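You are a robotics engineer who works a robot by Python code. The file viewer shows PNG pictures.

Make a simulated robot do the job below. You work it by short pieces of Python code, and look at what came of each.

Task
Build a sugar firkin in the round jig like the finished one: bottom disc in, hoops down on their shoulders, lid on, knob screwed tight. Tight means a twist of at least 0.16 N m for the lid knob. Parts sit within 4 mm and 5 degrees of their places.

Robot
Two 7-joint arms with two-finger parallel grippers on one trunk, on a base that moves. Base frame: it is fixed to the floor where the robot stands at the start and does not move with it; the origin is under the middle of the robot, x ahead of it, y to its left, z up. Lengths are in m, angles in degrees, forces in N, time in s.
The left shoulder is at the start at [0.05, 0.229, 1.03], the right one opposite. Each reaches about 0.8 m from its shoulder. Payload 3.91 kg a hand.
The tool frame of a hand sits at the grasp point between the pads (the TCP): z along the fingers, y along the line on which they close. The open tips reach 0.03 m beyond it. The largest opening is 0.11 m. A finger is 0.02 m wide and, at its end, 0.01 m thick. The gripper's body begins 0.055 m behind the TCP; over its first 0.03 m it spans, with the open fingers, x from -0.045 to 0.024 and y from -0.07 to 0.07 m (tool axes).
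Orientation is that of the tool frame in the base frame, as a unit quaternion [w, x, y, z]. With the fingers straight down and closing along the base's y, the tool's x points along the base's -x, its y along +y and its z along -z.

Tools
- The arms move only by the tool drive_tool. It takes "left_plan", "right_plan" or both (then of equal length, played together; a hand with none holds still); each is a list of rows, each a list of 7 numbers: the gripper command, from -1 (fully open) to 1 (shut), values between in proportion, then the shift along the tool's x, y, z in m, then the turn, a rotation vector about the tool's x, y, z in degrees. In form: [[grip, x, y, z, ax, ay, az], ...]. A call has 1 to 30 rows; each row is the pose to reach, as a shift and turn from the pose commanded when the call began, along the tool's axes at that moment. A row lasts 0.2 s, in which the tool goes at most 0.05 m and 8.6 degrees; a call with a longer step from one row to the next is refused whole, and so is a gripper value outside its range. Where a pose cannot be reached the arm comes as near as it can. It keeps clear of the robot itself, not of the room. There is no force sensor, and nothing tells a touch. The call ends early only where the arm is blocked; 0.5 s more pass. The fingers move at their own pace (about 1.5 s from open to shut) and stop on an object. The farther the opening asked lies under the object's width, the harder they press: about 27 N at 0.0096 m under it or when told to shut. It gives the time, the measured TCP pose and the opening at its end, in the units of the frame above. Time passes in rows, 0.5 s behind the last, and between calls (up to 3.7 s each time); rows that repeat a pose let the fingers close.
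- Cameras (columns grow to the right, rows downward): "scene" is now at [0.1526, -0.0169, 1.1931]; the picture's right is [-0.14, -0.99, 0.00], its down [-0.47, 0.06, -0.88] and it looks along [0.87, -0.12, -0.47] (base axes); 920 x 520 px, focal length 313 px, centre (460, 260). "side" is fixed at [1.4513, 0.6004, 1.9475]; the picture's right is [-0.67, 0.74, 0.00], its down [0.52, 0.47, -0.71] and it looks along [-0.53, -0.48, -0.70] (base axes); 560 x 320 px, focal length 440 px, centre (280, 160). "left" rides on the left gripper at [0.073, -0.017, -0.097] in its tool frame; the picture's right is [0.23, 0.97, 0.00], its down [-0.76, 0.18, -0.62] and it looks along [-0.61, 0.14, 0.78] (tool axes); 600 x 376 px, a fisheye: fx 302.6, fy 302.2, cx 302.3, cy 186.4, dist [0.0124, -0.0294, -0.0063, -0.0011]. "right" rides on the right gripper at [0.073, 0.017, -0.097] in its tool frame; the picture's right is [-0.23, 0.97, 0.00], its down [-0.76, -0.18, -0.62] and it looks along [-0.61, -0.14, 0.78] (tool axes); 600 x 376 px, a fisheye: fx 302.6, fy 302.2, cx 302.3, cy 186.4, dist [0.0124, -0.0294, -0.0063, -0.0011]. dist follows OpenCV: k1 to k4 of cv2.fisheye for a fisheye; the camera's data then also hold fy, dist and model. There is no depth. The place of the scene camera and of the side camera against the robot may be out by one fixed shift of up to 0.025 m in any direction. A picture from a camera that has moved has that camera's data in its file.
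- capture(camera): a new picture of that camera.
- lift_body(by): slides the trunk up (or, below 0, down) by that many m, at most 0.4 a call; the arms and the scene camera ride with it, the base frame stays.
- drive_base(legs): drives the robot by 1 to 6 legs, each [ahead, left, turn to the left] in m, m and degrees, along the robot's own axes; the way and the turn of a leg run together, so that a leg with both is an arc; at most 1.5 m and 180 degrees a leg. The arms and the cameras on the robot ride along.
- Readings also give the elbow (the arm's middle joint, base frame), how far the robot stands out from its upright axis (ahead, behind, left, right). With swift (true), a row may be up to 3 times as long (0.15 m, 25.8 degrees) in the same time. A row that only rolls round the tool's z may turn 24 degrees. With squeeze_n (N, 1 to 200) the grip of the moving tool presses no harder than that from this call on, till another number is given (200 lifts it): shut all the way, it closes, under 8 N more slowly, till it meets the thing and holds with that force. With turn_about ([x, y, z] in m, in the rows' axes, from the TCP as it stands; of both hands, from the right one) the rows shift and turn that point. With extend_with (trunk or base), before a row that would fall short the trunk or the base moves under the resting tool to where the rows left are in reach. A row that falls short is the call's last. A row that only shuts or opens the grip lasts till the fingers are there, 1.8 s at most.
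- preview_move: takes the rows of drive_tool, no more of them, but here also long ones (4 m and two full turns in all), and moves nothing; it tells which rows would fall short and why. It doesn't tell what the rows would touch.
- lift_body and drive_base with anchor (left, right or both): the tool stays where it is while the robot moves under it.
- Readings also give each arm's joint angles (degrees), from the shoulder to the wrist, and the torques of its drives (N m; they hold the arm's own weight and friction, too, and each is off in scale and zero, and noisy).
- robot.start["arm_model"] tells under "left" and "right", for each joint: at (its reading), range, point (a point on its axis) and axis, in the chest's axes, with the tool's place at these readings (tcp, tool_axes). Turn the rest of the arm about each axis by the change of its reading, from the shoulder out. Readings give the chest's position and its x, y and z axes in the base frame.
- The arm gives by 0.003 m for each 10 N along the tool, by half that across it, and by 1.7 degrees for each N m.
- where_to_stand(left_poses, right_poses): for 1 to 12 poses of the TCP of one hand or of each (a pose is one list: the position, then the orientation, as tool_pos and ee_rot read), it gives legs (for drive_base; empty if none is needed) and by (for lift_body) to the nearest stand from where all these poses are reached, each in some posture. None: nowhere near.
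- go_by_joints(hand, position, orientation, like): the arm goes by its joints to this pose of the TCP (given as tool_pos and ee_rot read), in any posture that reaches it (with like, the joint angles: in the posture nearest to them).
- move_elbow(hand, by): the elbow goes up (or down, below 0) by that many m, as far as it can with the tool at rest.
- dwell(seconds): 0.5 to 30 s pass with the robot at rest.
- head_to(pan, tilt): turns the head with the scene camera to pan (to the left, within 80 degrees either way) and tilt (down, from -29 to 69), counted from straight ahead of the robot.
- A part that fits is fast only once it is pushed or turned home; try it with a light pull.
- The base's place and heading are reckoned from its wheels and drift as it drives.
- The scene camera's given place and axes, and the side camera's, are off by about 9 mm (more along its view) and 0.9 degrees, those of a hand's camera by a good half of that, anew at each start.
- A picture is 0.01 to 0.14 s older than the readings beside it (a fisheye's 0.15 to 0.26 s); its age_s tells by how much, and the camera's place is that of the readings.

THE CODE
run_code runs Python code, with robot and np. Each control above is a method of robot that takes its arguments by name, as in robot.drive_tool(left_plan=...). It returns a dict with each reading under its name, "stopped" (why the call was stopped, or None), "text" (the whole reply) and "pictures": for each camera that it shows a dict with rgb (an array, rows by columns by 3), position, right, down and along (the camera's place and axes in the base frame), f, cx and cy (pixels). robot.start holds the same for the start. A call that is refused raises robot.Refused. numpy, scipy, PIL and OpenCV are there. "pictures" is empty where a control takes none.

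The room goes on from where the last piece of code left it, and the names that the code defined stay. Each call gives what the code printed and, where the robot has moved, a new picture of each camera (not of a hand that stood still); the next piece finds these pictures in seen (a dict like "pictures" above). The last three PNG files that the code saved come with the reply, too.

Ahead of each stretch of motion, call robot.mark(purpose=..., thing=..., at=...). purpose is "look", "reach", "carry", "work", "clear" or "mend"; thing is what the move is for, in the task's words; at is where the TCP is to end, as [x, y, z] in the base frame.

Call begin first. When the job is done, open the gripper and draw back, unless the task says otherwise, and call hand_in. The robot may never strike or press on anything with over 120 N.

Request:
begin()

```text
The code runs in /workdir/runs/start0.
time_s: 0.0
left_tool_pos: [0.4031, 0.1033, 1.1563]
left_ee_rot: [0.0, -0.001, 1.0, 0.0]
left_width: 0.11
left_joint angles: [127.5, 24.5, -83.5, 80.6, -57.1, 115.2, -114.2]
left_joint torques: [11.9, 0.23, 6.19, -1.92, -0.02, 0.0, -0.11]
left_elbow: [0.2763, 0.3419, 1.2091]
right_tool_pos: [0.3569, -0.2155, 1.1314]
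right_ee_rot: [0.0, 0.0, 1.0, 0.0]
right_width: 0.1099
right_joint angles: [132.7, 47.1, -88.7, 99.8, -53.2, 115.2, -118.4]
right_joint torques: [9.7, -2.95, 4.9, -2.11, 0.14, -0.11, 0.12]
right_elbow: [0.2159, -0.4417, 1.1849]
trunk travel left (down, up): [-0.25, 0.253]
robot x, y, heading: [-0.0016, 0.0006, -0.2]
stands out: [0.449, 0.295, 0.404, 0.505]
chest position: [-0.0007, -0.0005, 1.03]
chest axes: [[1.0, 0.0, 0.0], [0.0, 1.0, 0.0], [0.0, 0.0, 1.0]]
head pan, tilt: [-7.8, 28.1]
at 0 s; pictures: scene, right, left, side
```

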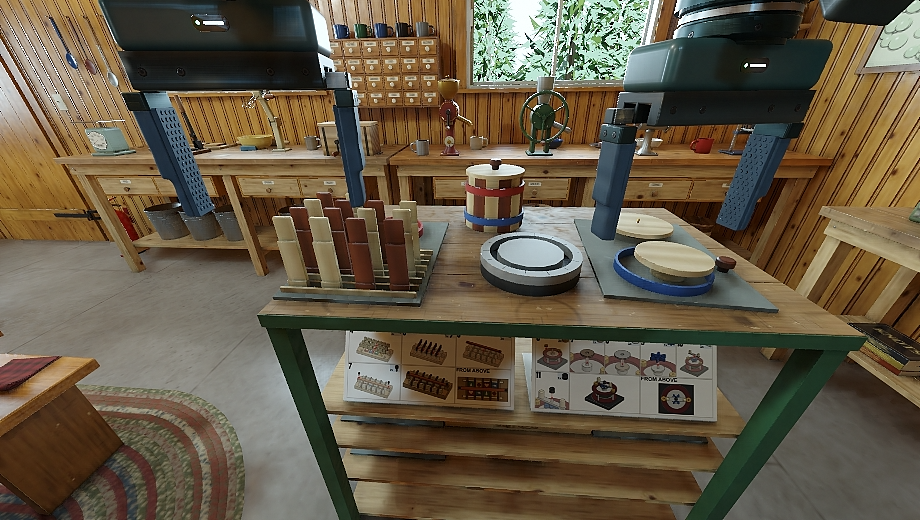

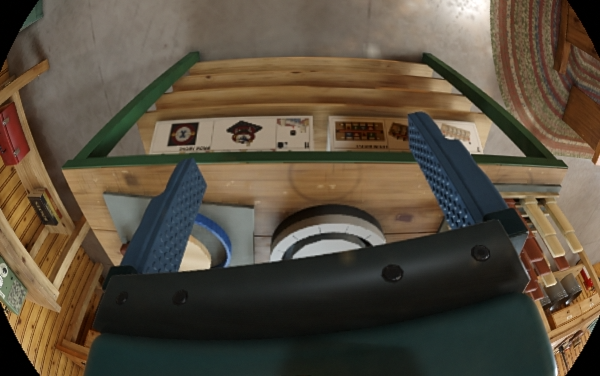

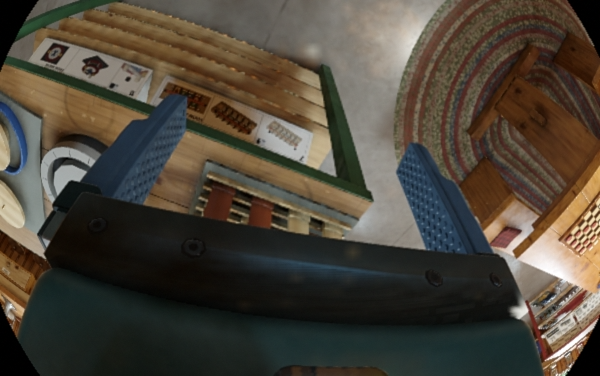

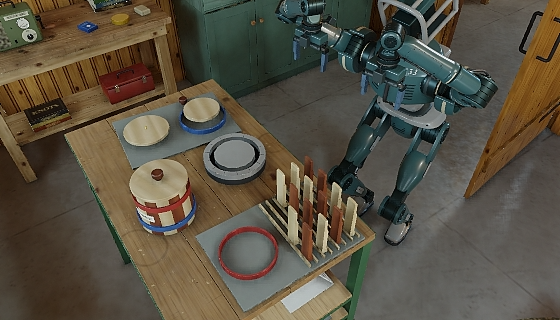

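```python
from PIL import Image
import cv2, os
print(robot.start.keys())
S=robot.start['pictures']
for k,v in S.items():
    print(k,{a:(b if a!='rgb' else b.shape) for a,b in v.items()})
def crop(p,box,scale,name):
    im=Image.fromarray(p['rgb'] if isinstance(p,dict) else p).crop(box)
    im=im.resize((int(im.width*scale),int(im.height*scale)),Image.LANCZOS)
    im.save(name)
crop(S['scene'],(260,140,600,330),4,'a.png')
crop(S['scene'],(330,320,730,430),4,'b.png')
crop(S['side'],(100,70,380,320),4,'c.png')
print(robot.start['arm_model'])
```

```text
dict_keys(['stopped', 'text', 'time_s', 'left_tool_pos', 'left_ee_rot', 'left_width', 'left_joint angles', 'left_joint torques', 'left_elbow', 'right_tool_pos', 'right_ee_rot', 'right_width', 'right_joint angles', 'right_joint torques', 'right_elbow', 'trunk travel left (down, up)', 'robot x, y, heading', 'stands out', 'chest position', 'chest axes', 'head pan, tilt', 'pictures', 'arm_model'])
scene {'position': array([ 0.1526, -0.0169,  1.1931]), 'right': array([-0.1358, -0.9907,  0.    ]), 'down': array([-0.4671,  0.064 , -0.8819]), 'along': array([ 0.8737, -0.1198, -0.4715]), 'f': 312.7, 'cx': 460.0, 'cy': 260.0, 'age_s': 0.031, 'rgb': (520, 920, 3)}
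right {'position': array([ 0.2834, -0.1989,  1.2286]), 'right': array([2.278e-01, 9.737e-01, 1.000e-04]), 'down': array([ 0.7619, -0.1783,  0.6226]), 'along': array([ 0.6063, -0.1417, -0.7825]), 'f': 302.6, 'cx': 302.3, 'cy': 186.4, 'fy': 302.2, 'dist': array([ 0.0124, -0.0294, -0.0063, -0.0011]), 'model': 'fisheye', 'age_s': 0.219, 'rgb': (376, 600, 3)}
left {'position': array([0.3302, 0.0859, 1.2527]), 'right': array([-2.284e-01,  9.736e-01, -3.000e-04]), 'down': array([0.7619, 0.1789, 0.6225]), 'along': array([ 0.6061,  0.142 , -0.7826]), 'f': 302.6, 'cx': 302.3, 'cy': 186.4, 'fy': 302.2, 'dist': array([ 0.0124, -0.0294, -0.0063, -0.0011]), 'model': 'fisheye', 'age_s': 0.218, 'rgb': (376, 600, 3)}
side {'position': array([1.4513, 0.6004, 1.9475]), 'right': array([-0.6716,  0.7409,  0.    ]), 'down': array([ 0.5211,  0.4724, -0.7108]), 'along': array([-0.5266, -0.4774, -0.7034]), 'f': 439.6, 'cx': 280.0, 'cy': 160.0, 'age_s': 0.091, 'rgb': (320, 560, 3)}
{'left': {'at': [127.55, 24.45, -83.54, 80.63, -57.06, 115.16, -114.18], 'range': [[-66.0, 170.0], [-23.0, 147.0], [-147.0, 147.0], [2.0, 144.0], [-164.0, 164.0], [-115.0, 115.0], [-172.0, 172.0]], 'point': [[0.05, 0.1646, 0.0], [0.05, 0.229, 0.0], [0.1171, 0.2675, 0.0516], [0.2789, 0.3392, 0.1788], [0.328, 0.2711, 0.2295], [0.4037, 0.1028, 0.3163], [0.4038, 0.1028, 0.2613]], 'axis': [[0.0, -1.0, 0.0], [-0.6094, 0.0, 0.7928], [-0.7217, -0.4139, -0.5548], [0.6425, -0.1024, -0.7594], [-0.3715, 0.8251, -0.4256], [0.9118, 0.4106, 0.0], [-0.0002, 0.0004, 1.0]], 'slides': [False, False, False, False, False, False, False], 'tcp': [0.4038, 0.1027, 0.1263], 'tool_axes': [[-1.0, -0.001, -0.0002], [-0.001, 1.0, -0.0004], [0.0002, -0.0004, -1.0]]}, 'right': {'at': [132.65, 47.06, -88.74, 99.85, -53.18, 115.16, -118.38], 'range': [[-66.0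, 170.0], [-23.0, 147.0], [-147.0, 147.0], [2.0, 144.0], [-164.0, 164.0], [-115.0, 115.0], [-172.0, 172.0]], 'point': [[0.05, -0.1646, 0.0], [0.05, -0.229, 0.0], [0.0966, -0.2971, 0.0429], [0.2158, -0.4423, 0.1533], [0.2687, -0.378, 0.205], [0.3565, -0.2156, 0.2919], [0.3565, -0.2156, 0.2369]], 'axis': [[0.0, -1.0, 0.0], [0.6775, 0.0, -0.7355], [0.501, -0.7321, 0.4615], [-0.6892, -0.015, 0.7244], [0.43, 0.7962, 0.4257], [-0.8799, 0.4752, 0.0], [0.0003, 0.0005, -1.0]], 'slides': [False, False, False, False, False, False, False], 'tcp': [0.3565, -0.2155, 0.1019], 'tool_axes': [[-1.0, 0.0, -0.0003], [0.0, 1.0, 0.0005], [0.0003, 0.0005, -1.0]]}}
at 0 s; pictures: a.png, b.png, c.png
```

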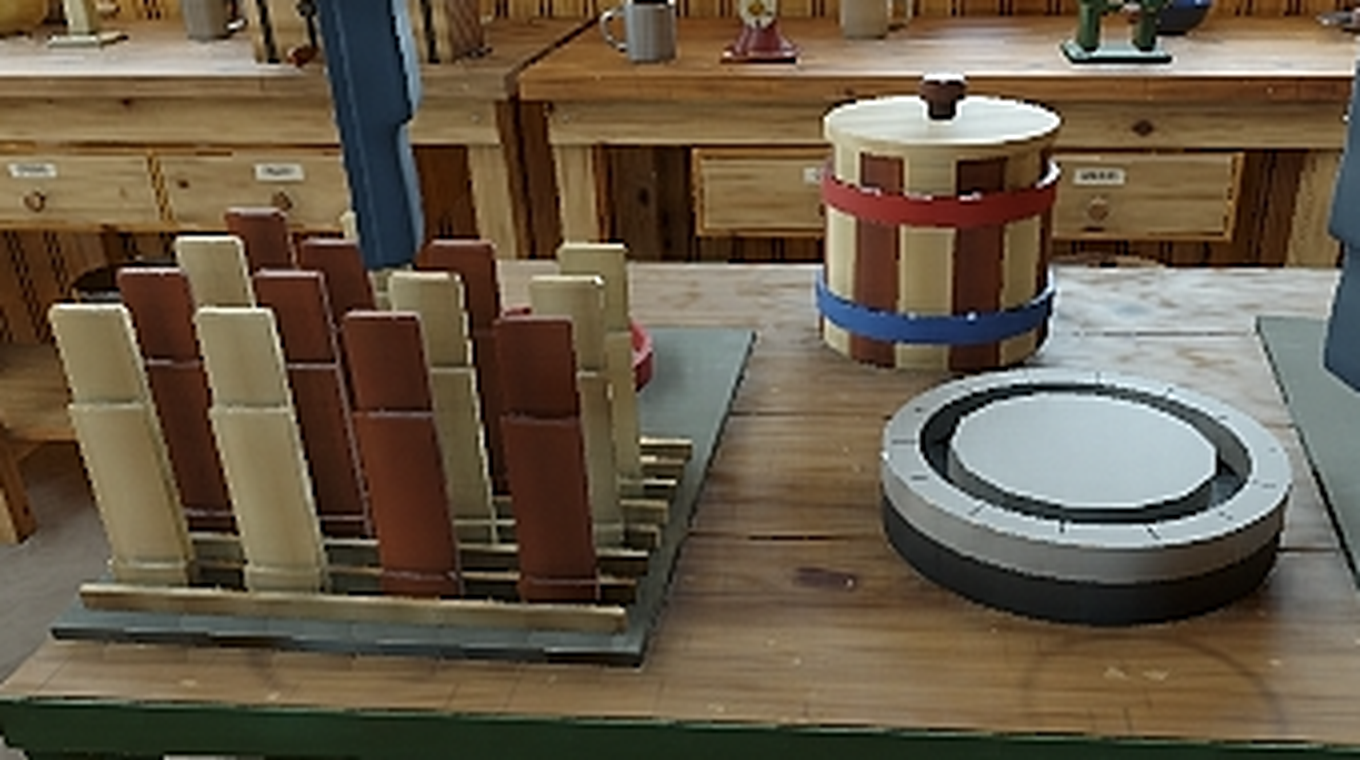

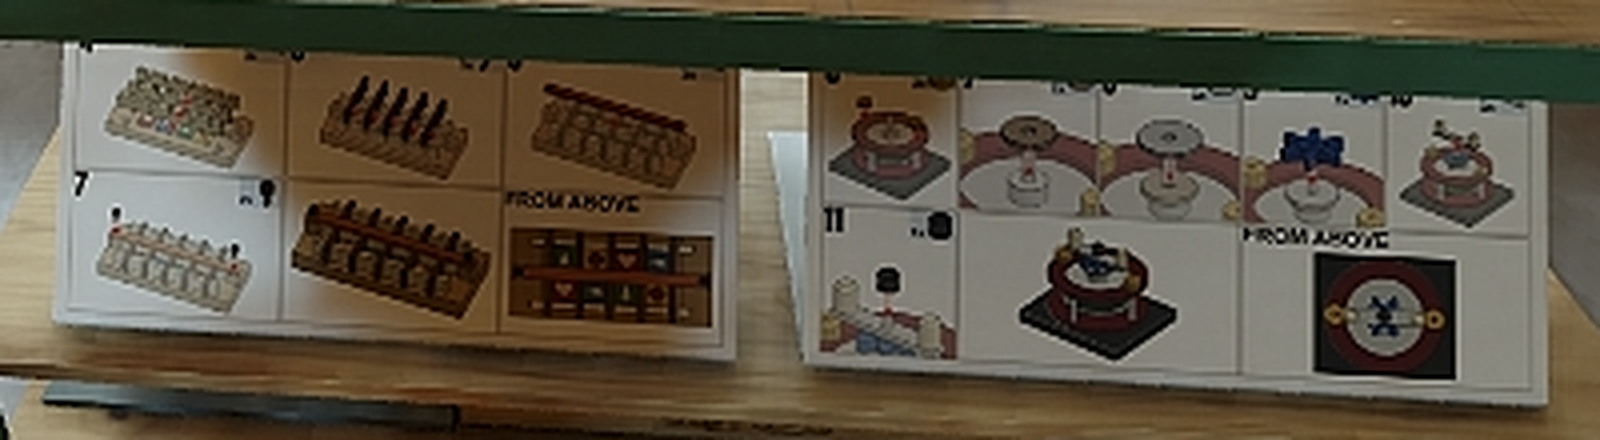

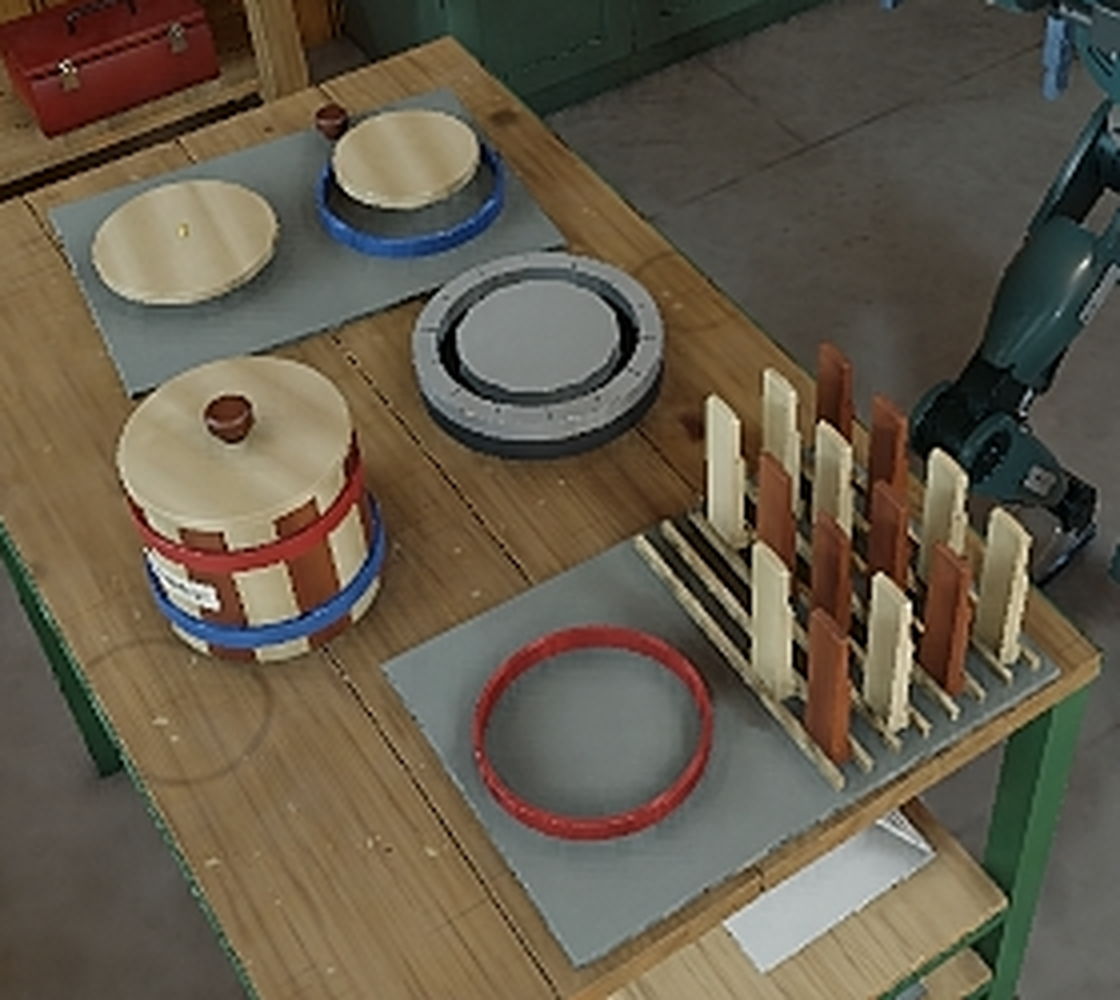

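```python
def cap(c):
    r=robot.capture(camera=c)
    return r['pictures'][c]
r=robot.capture(camera='scene'); print(r.keys(), r['text'])
def avgcap(c,n=6):
    ps=[cap(c) for i in range(n)]
    p=dict(ps[-1]); p['rgb']=np.mean([q['rgb'].astype(float) for q in ps],0).round().astype(np.uint8)
    print(c,'noise',np.std([q['rgb'].astype(float) for q in ps],0).mean())
    return p
sc0=avgcap('scene'); sd0=avgcap('side')
crop(sc0,(570,195,790,320),6,'a.png')
crop(sc0,(450,150,600,305),7,'b.png')
crop(sd0,(110,85,280,245),7,'c.png')
```

```text
dict_keys(['stopped', 'text', 'taken', 'pictures']) taken
scene noise 0.6566719409039046
side noise 0.6594070654593608
at 0 s; pictures: a.png, b.png, c.png
```

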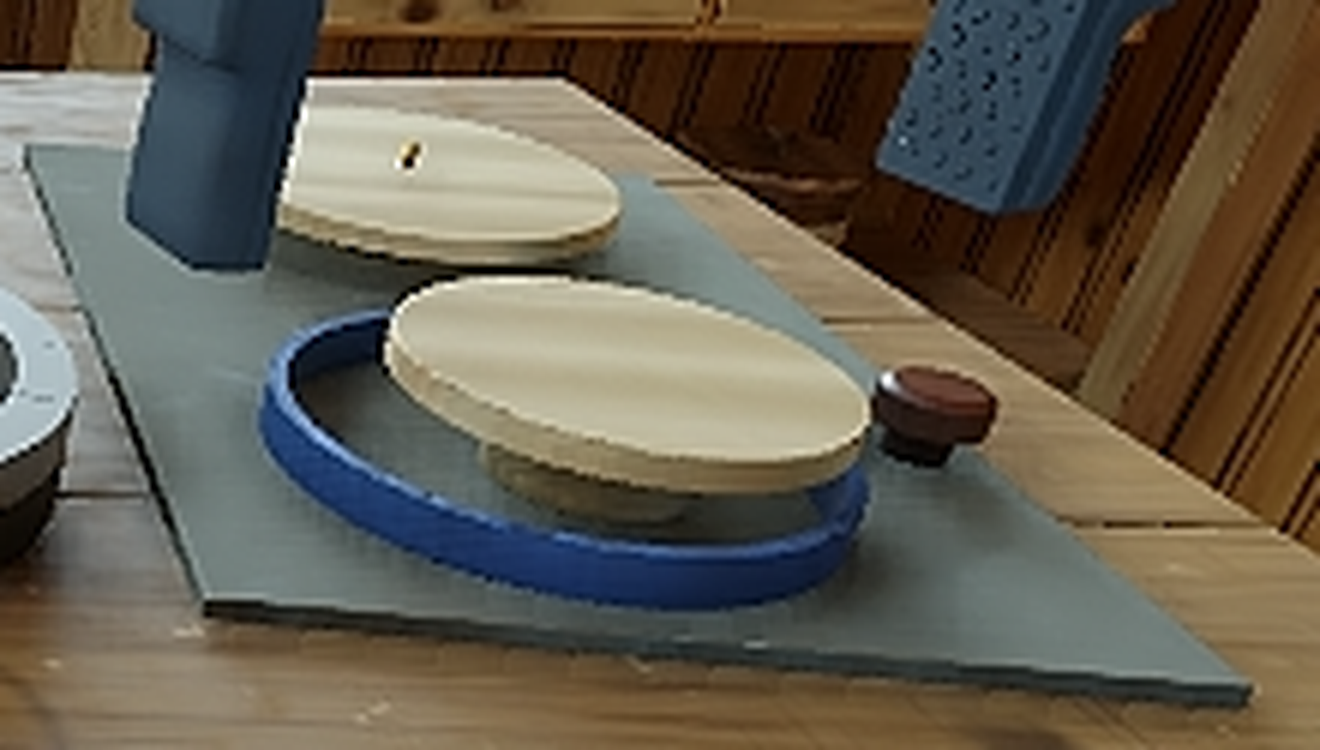

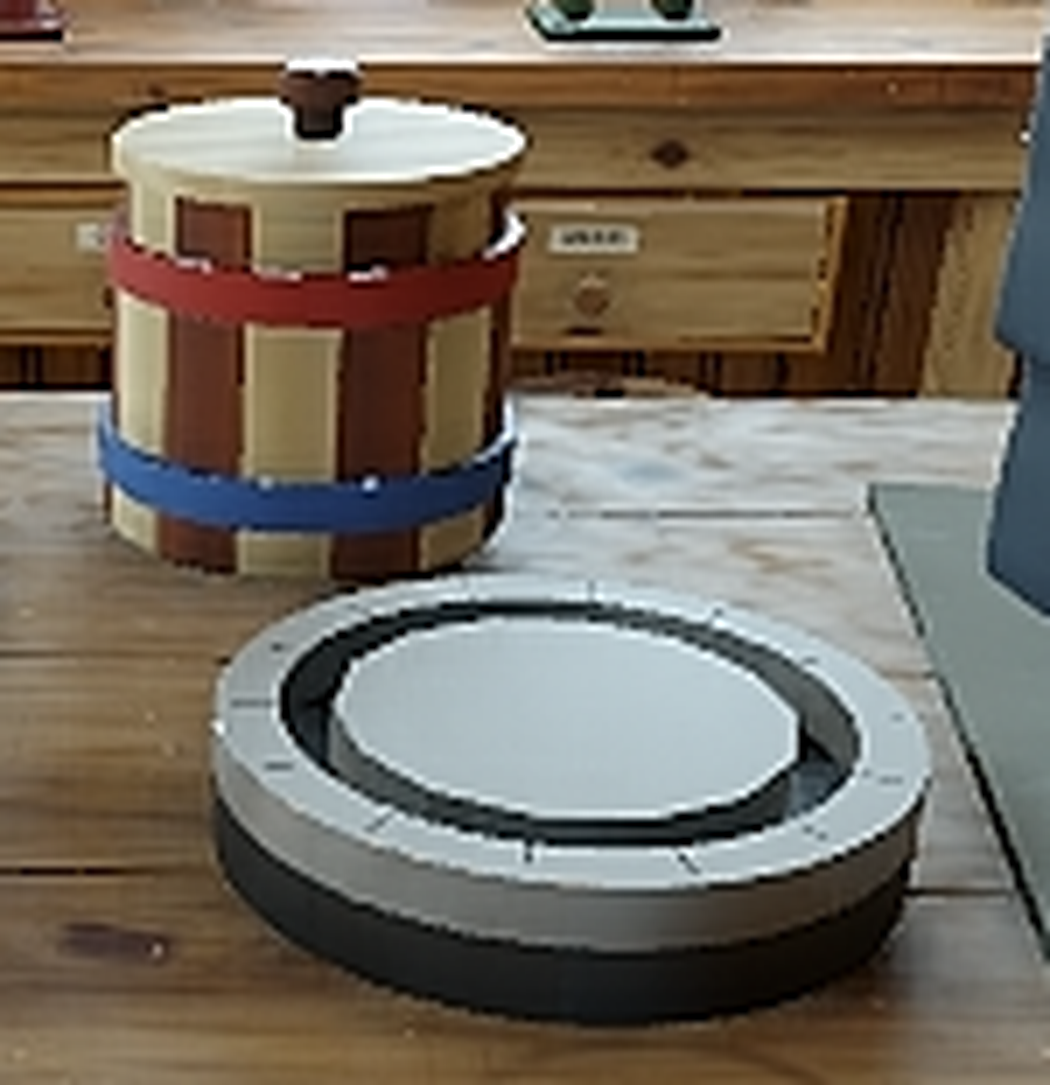

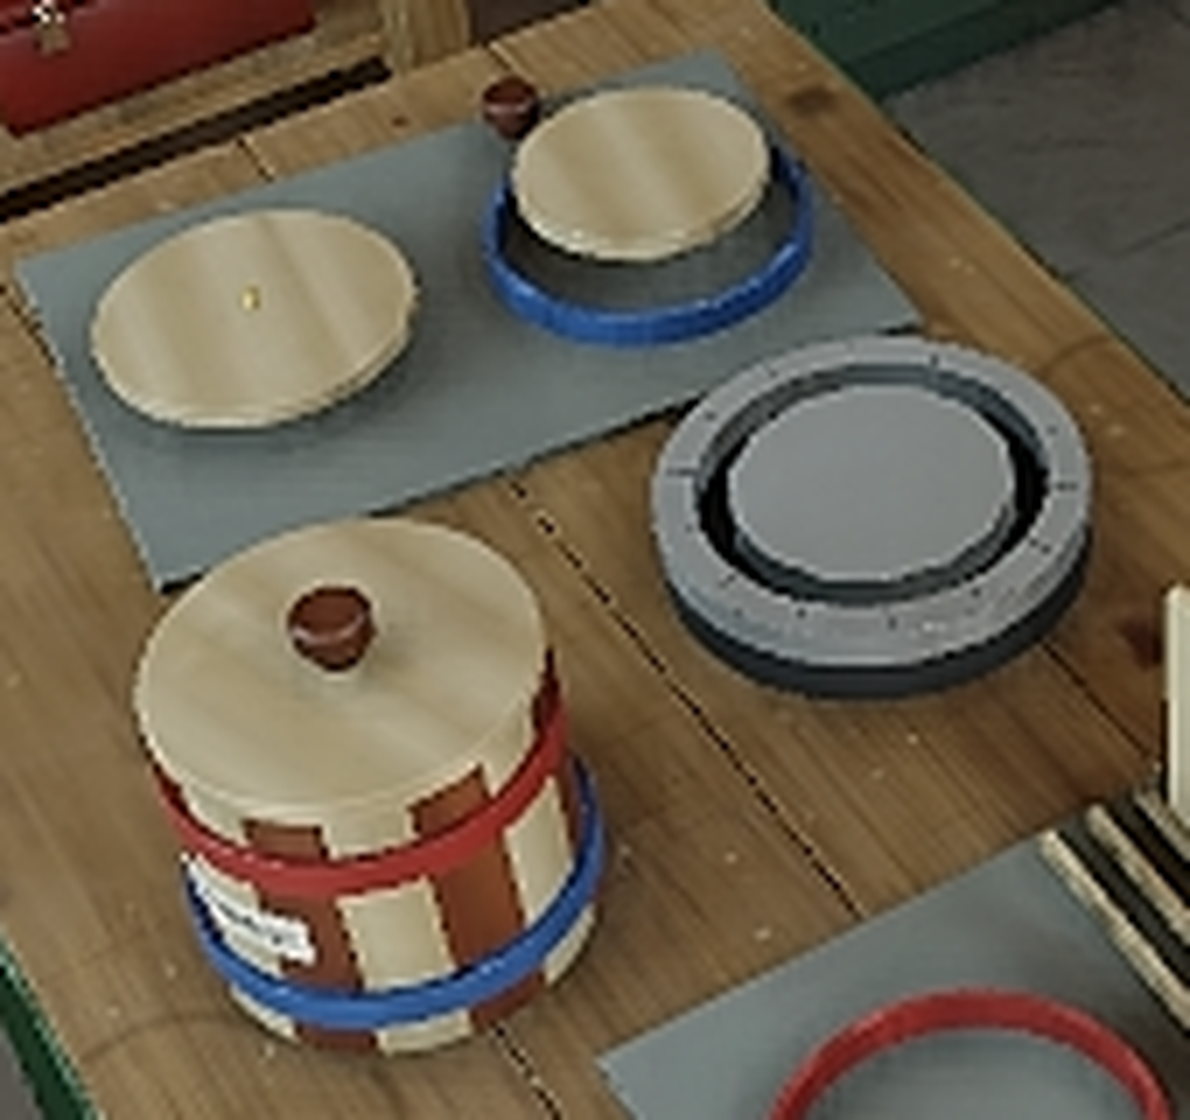

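```python
from scipy.spatial.transform import Rotation as Rot
from scipy.optimize import least_squares
np.set_printoptions(precision=4,suppress=True,linewidth=160)
def camR(p):
    R=np.array([p['right'],p['down'],p['along']]).T
    u,s,vt=np.linalg.svd(R); return u@vt
def proj(p,X):
    X=np.atleast_2d(np.array(X,float)); Xc=(X-p['position'])@camR(p)
    if p.get('model')=='fisheye':
        r=np.hypot(Xc[:,0],Xc[:,1]); th=np.arctan2(r,Xc[:,2]); k=p['dist']
        td=th*(1+k[0]*th**2+k[1]*th**4+k[2]*th**6+k[3]*th**8)
        s=td/np.maximum(r,1e-12)
        return np.c_[p['f']*Xc[:,0]*s+p['cx'],p['fy']*Xc[:,1]*s+p['cy']]
    return np.c_[p['f']*Xc[:,0]/Xc[:,2]+p['cx'],p['f']*Xc[:,1]/Xc[:,2]+p['cy']]
def ray(p,uv):
    uv=np.atleast_2d(np.array(uv,float))
    x=(uv[:,0]-p['cx'])/p['f']; y=(uv[:,1]-p['cy'])/p.get('fy',p['f'])
    if p.get('model')=='fisheye':
        td=np.hypot(x,y); th=td.copy(); k=p['dist']
        for i in range(30):
            f=th*(1+k[0]*th**2+k[1]*th**4+k[2]*th**6+k[3]*th**8)-td
            d=1+3*k[0]*th**2+5*k[1]*th**4+7*k[2]*th**6+9*k[3]*th**8
            th-=f/d
        s=np.sin(th)/np.maximum(td,1e-12); d=np.c_[x*s,y*s,np.cos(th)]
    else:
        d=np.c_[x,y,np.ones_like(x)]; d/=np.linalg.norm(d,axis=1)[:,None]
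    return d@camR(p).T
def onz(p,uv,z):
    d=ray(p,uv); t=(z-p['position'][2])/d[:,2]; return p['position']+d*t[:,None]
def tri(obs):
    A=np.zeros((3,3)); b=np.zeros(3)
    for p,uv in obs:
        d=ray(p,uv)[0]; M=np.eye(3)-np.outer(d,d); A+=M; b+=M@p['position']
    X=np.linalg.solve(A,b)
    return X,[np.round(proj(p,X)[0]-np.array(uv),1) for p,uv in obs]
A=lambda x,y:(570+x/6,195+y/6); B=lambda x,y:(450+x/7,150+y/7); C=lambda x,y:(110+x/7,85+y/7)
pts={'jigc':(B(567,712),C(872,483)),'knobtop model':(B(320,68),C(332,612)),'stud':(A(412,146),C(251,290)),'knob':(A(936,385),C(511,97)),
'mat near-left':(A(203,602),C(925,325)),'mat near-right':(A(1250,688),C(718,47)),'mat far-left':(A(25,147),C(160,585)),'mat far right':(A(645,178),C(15,266)),'disc':(A(628,362),C(641,165))}
for k,(a,b) in pts.items(): print(k,tri([(sc0,a),(sd0,b)]))
```

```text
jigc (array([ 0.7409, -0.2561,  0.8856]), [array([ 0.4, -0.3]), array([0.2, 0.3])])
knobtop model (array([ 1.0413, -0.2438,  1.03  ]), [array([ 1.2, -1.2]), array([0.9, 1.4])])
stud (array([ 0.8665, -0.5959,  0.8964]), [array([ 0.3, -0.2]), array([0.1, 0.2])])
knob (array([ 0.6538, -0.6499,  0.8815]), [array([-1.4,  0.9]), array([-0.2, -0.7])])
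mat near-left (array([ 0.6096, -0.3582,  0.8481]), [array([-0.6,  0.4]), array([-0.2, -0.3])])
mat near-right (array([ 0.5174, -0.6305,  0.8536]), [array([-2.2,  1.1]), array([-0.3, -0.8])])
mat far-left (array([ 1.0061, -0.4915,  0.8502]), [array([ 0.7, -0.6]), array([0.4, 0.7])])
mat far right (array([ 0.9156, -0.7644,  0.8512]), [array([-0.4,  0.3]), array([-0.1, -0.3])])
disc (array([ 0.6576, -0.5286,  0.8975]), [array([-1.1,  0.8]), array([-0.2, -0.6])])
at 0 s; pictures: none, as the robot has not moved
```

```python
def ortho(p,z,c,half,res,name=None,ang=0):
    # top view: up = +x (rotated by ang), left = +y
    n=int(2*half[0]/res); m=int(2*half[1]/res)
    ii,jj=np.mgrid[0:n,0:m]
    a=half[0]-(ii+.5)*res; b=half[1]-(jj+.5)*res
    ca,sa=np.cos(np.radians(ang)),np.sin(np.radians(ang))
    X=np.c_[(c[0]+a*ca-b*sa).ravel(),(c[1]+a*sa+b*ca).ravel(),np.full(n*m,z)]
    uv=proj(p,X)-0.5*(p.get('model')!='fisheye')
    im=cv2.remap(p['rgb'],uv[:,0].reshape(n,m).astype(np.float32),uv[:,1].reshape(n,m).astype(np.float32),cv2.INTER_CUBIC)
    if name: Image.fromarray(im).save(name)
    return im
def grid(im,half,res,step=0.01,col=(0,255,0)):
    im=im.copy(); n,m=im.shape[:2]
    for k in range(-int(half[0]/step),int(half[0]/step)+1):
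        for l in range(-int(half[1]/step),int(half[1]/step)+1):
            y=int(round((half[0]-k*step)/res-.5)); x=int(round((half[1]-l*step)/res-.5))
            cv2.circle(im,(x,y),3 if (k%5==0 and l%5==0) else 1,(255,0,0) if k==0 and l==0 else col,-1)
    return im
a=grid(ortho(sc0,0.8856,(0.7409,-0.2561),(.14,.14),.0004),(.14,.14),.0004)
b=grid(ortho(sd0,0.8856,(0.7409,-0.2561),(.14,.14),.0004),(.14,.14),.0004)
Image.fromarray(np.hstack([a,b])).save('a.png')
a=grid(ortho(sd0,0.846,(0.85,-0.25),(.5,.7),.001),(.5,.7),.001,.05)
Image.fromarray(a).save('b.png')
a=grid(ortho(sc0,0.846,(0.85,-0.25),(.5,.7),.001),(.5,.7),.001,.05)
Image.fromarray(a).save('c.png')
```

```text
at 0 s; pictures: a.png, b.png, c.png
```

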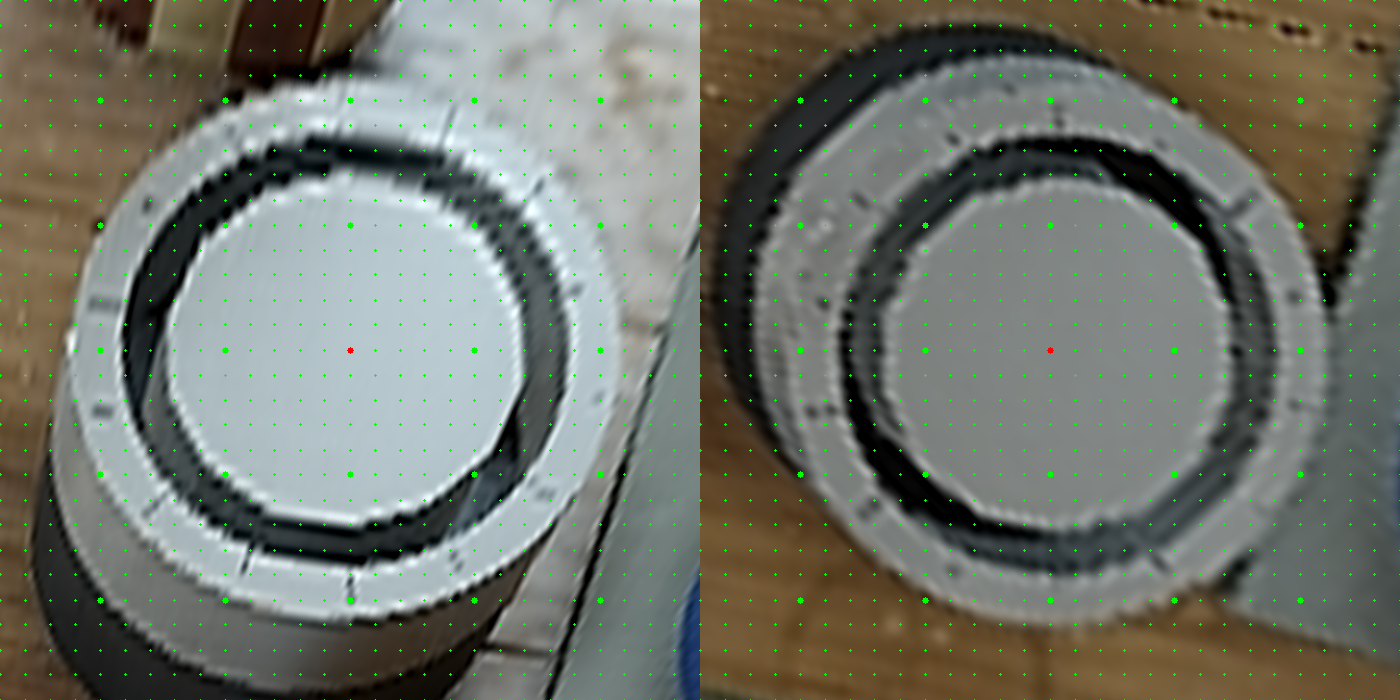

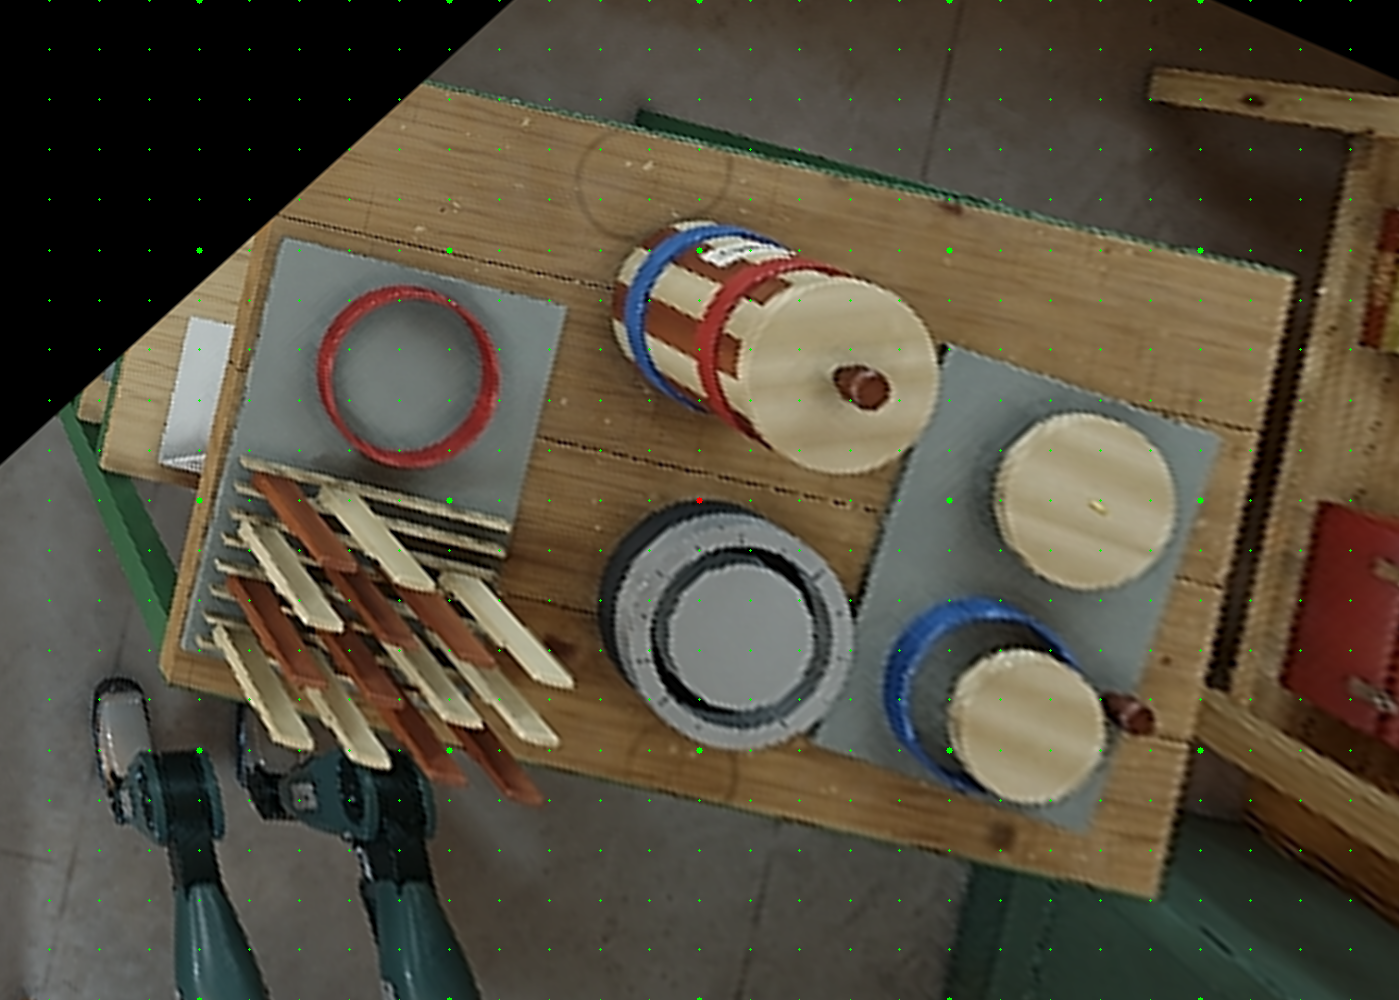

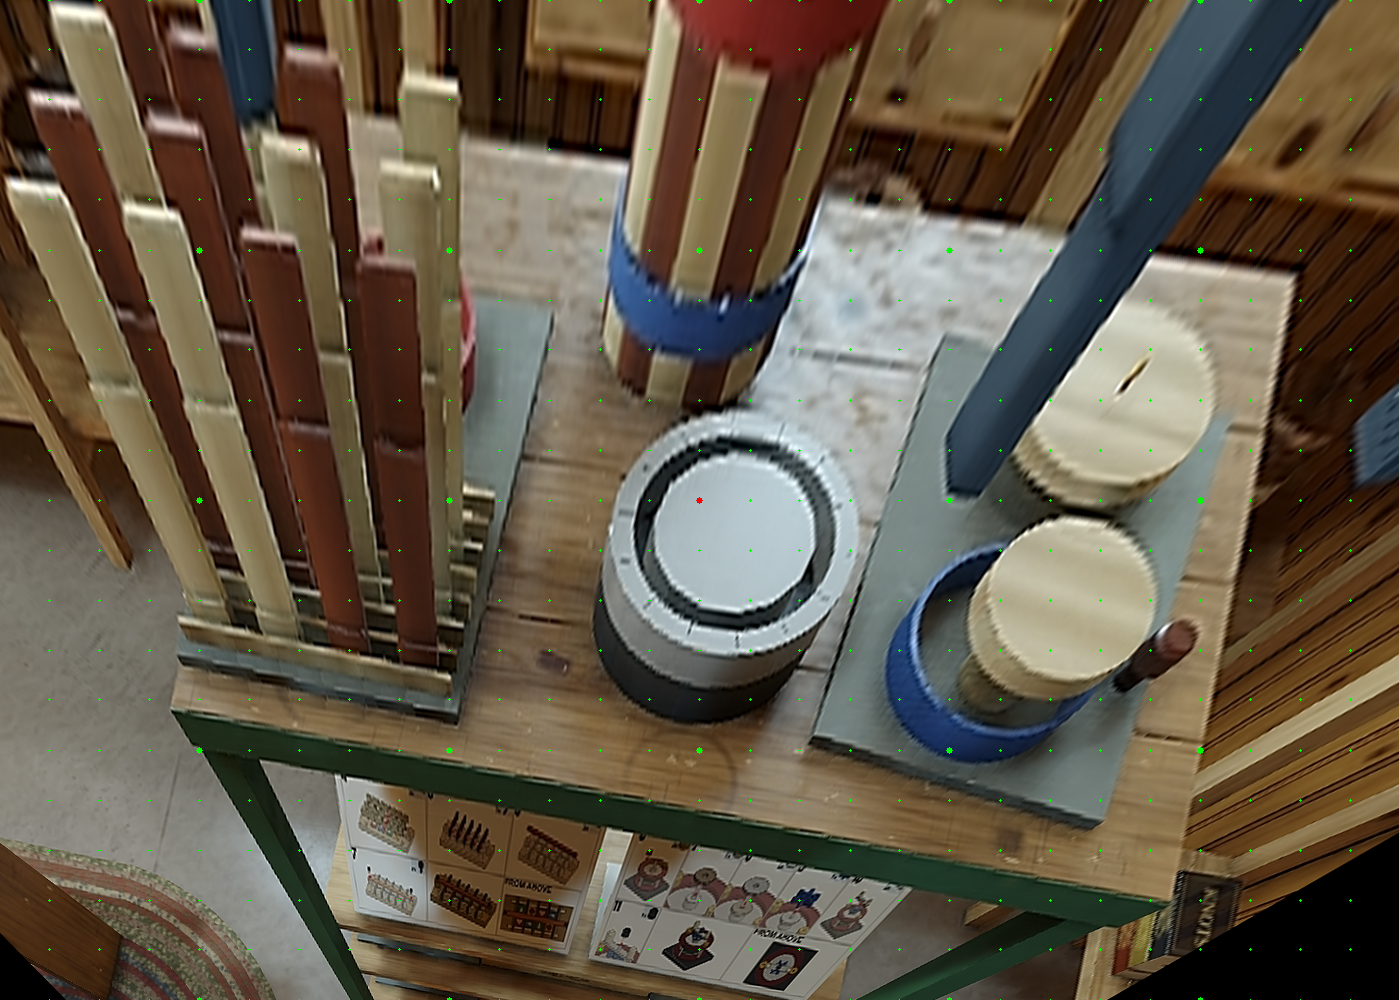

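```python
crop(sd0,(270,0,520,260),4.5,'a.png')
crop(sd0,(260,145,380,275),9,'b.png')
a=grid(ortho(sd0,0.02,(0.2,0),(.5,.6),.001),(.5,.6),.001,.05)
Image.fromarray(a).save('c.png')
J0=np.array([0.7409,-0.2561]); th=np.radians(-12.1)
U=np.array([np.cos(th),np.sin(th)]); V=np.array([-np.sin(th),np.cos(th)])
print(J0-0.42*U-0.02*V)
dn=[0,0,1,0]
print(robot.where_to_stand(left_poses=[[0.74,-0.256,1.05]+dn,[0.85,0.18,1.0]+dn,[0.9,0.05,0.9]+dn],right_poses=[[0.867,-0.596,0.9]+dn,[0.74,-0.256,1.06]+dn]))
```

```text
[ 0.326  -0.1876]
{'stopped': None, 'text': 'legs: None\nby: None', 'legs': None, 'by': None, 'pictures': {}}
at 0 s; pictures: scene, side, a.png, b.png, c.png
```

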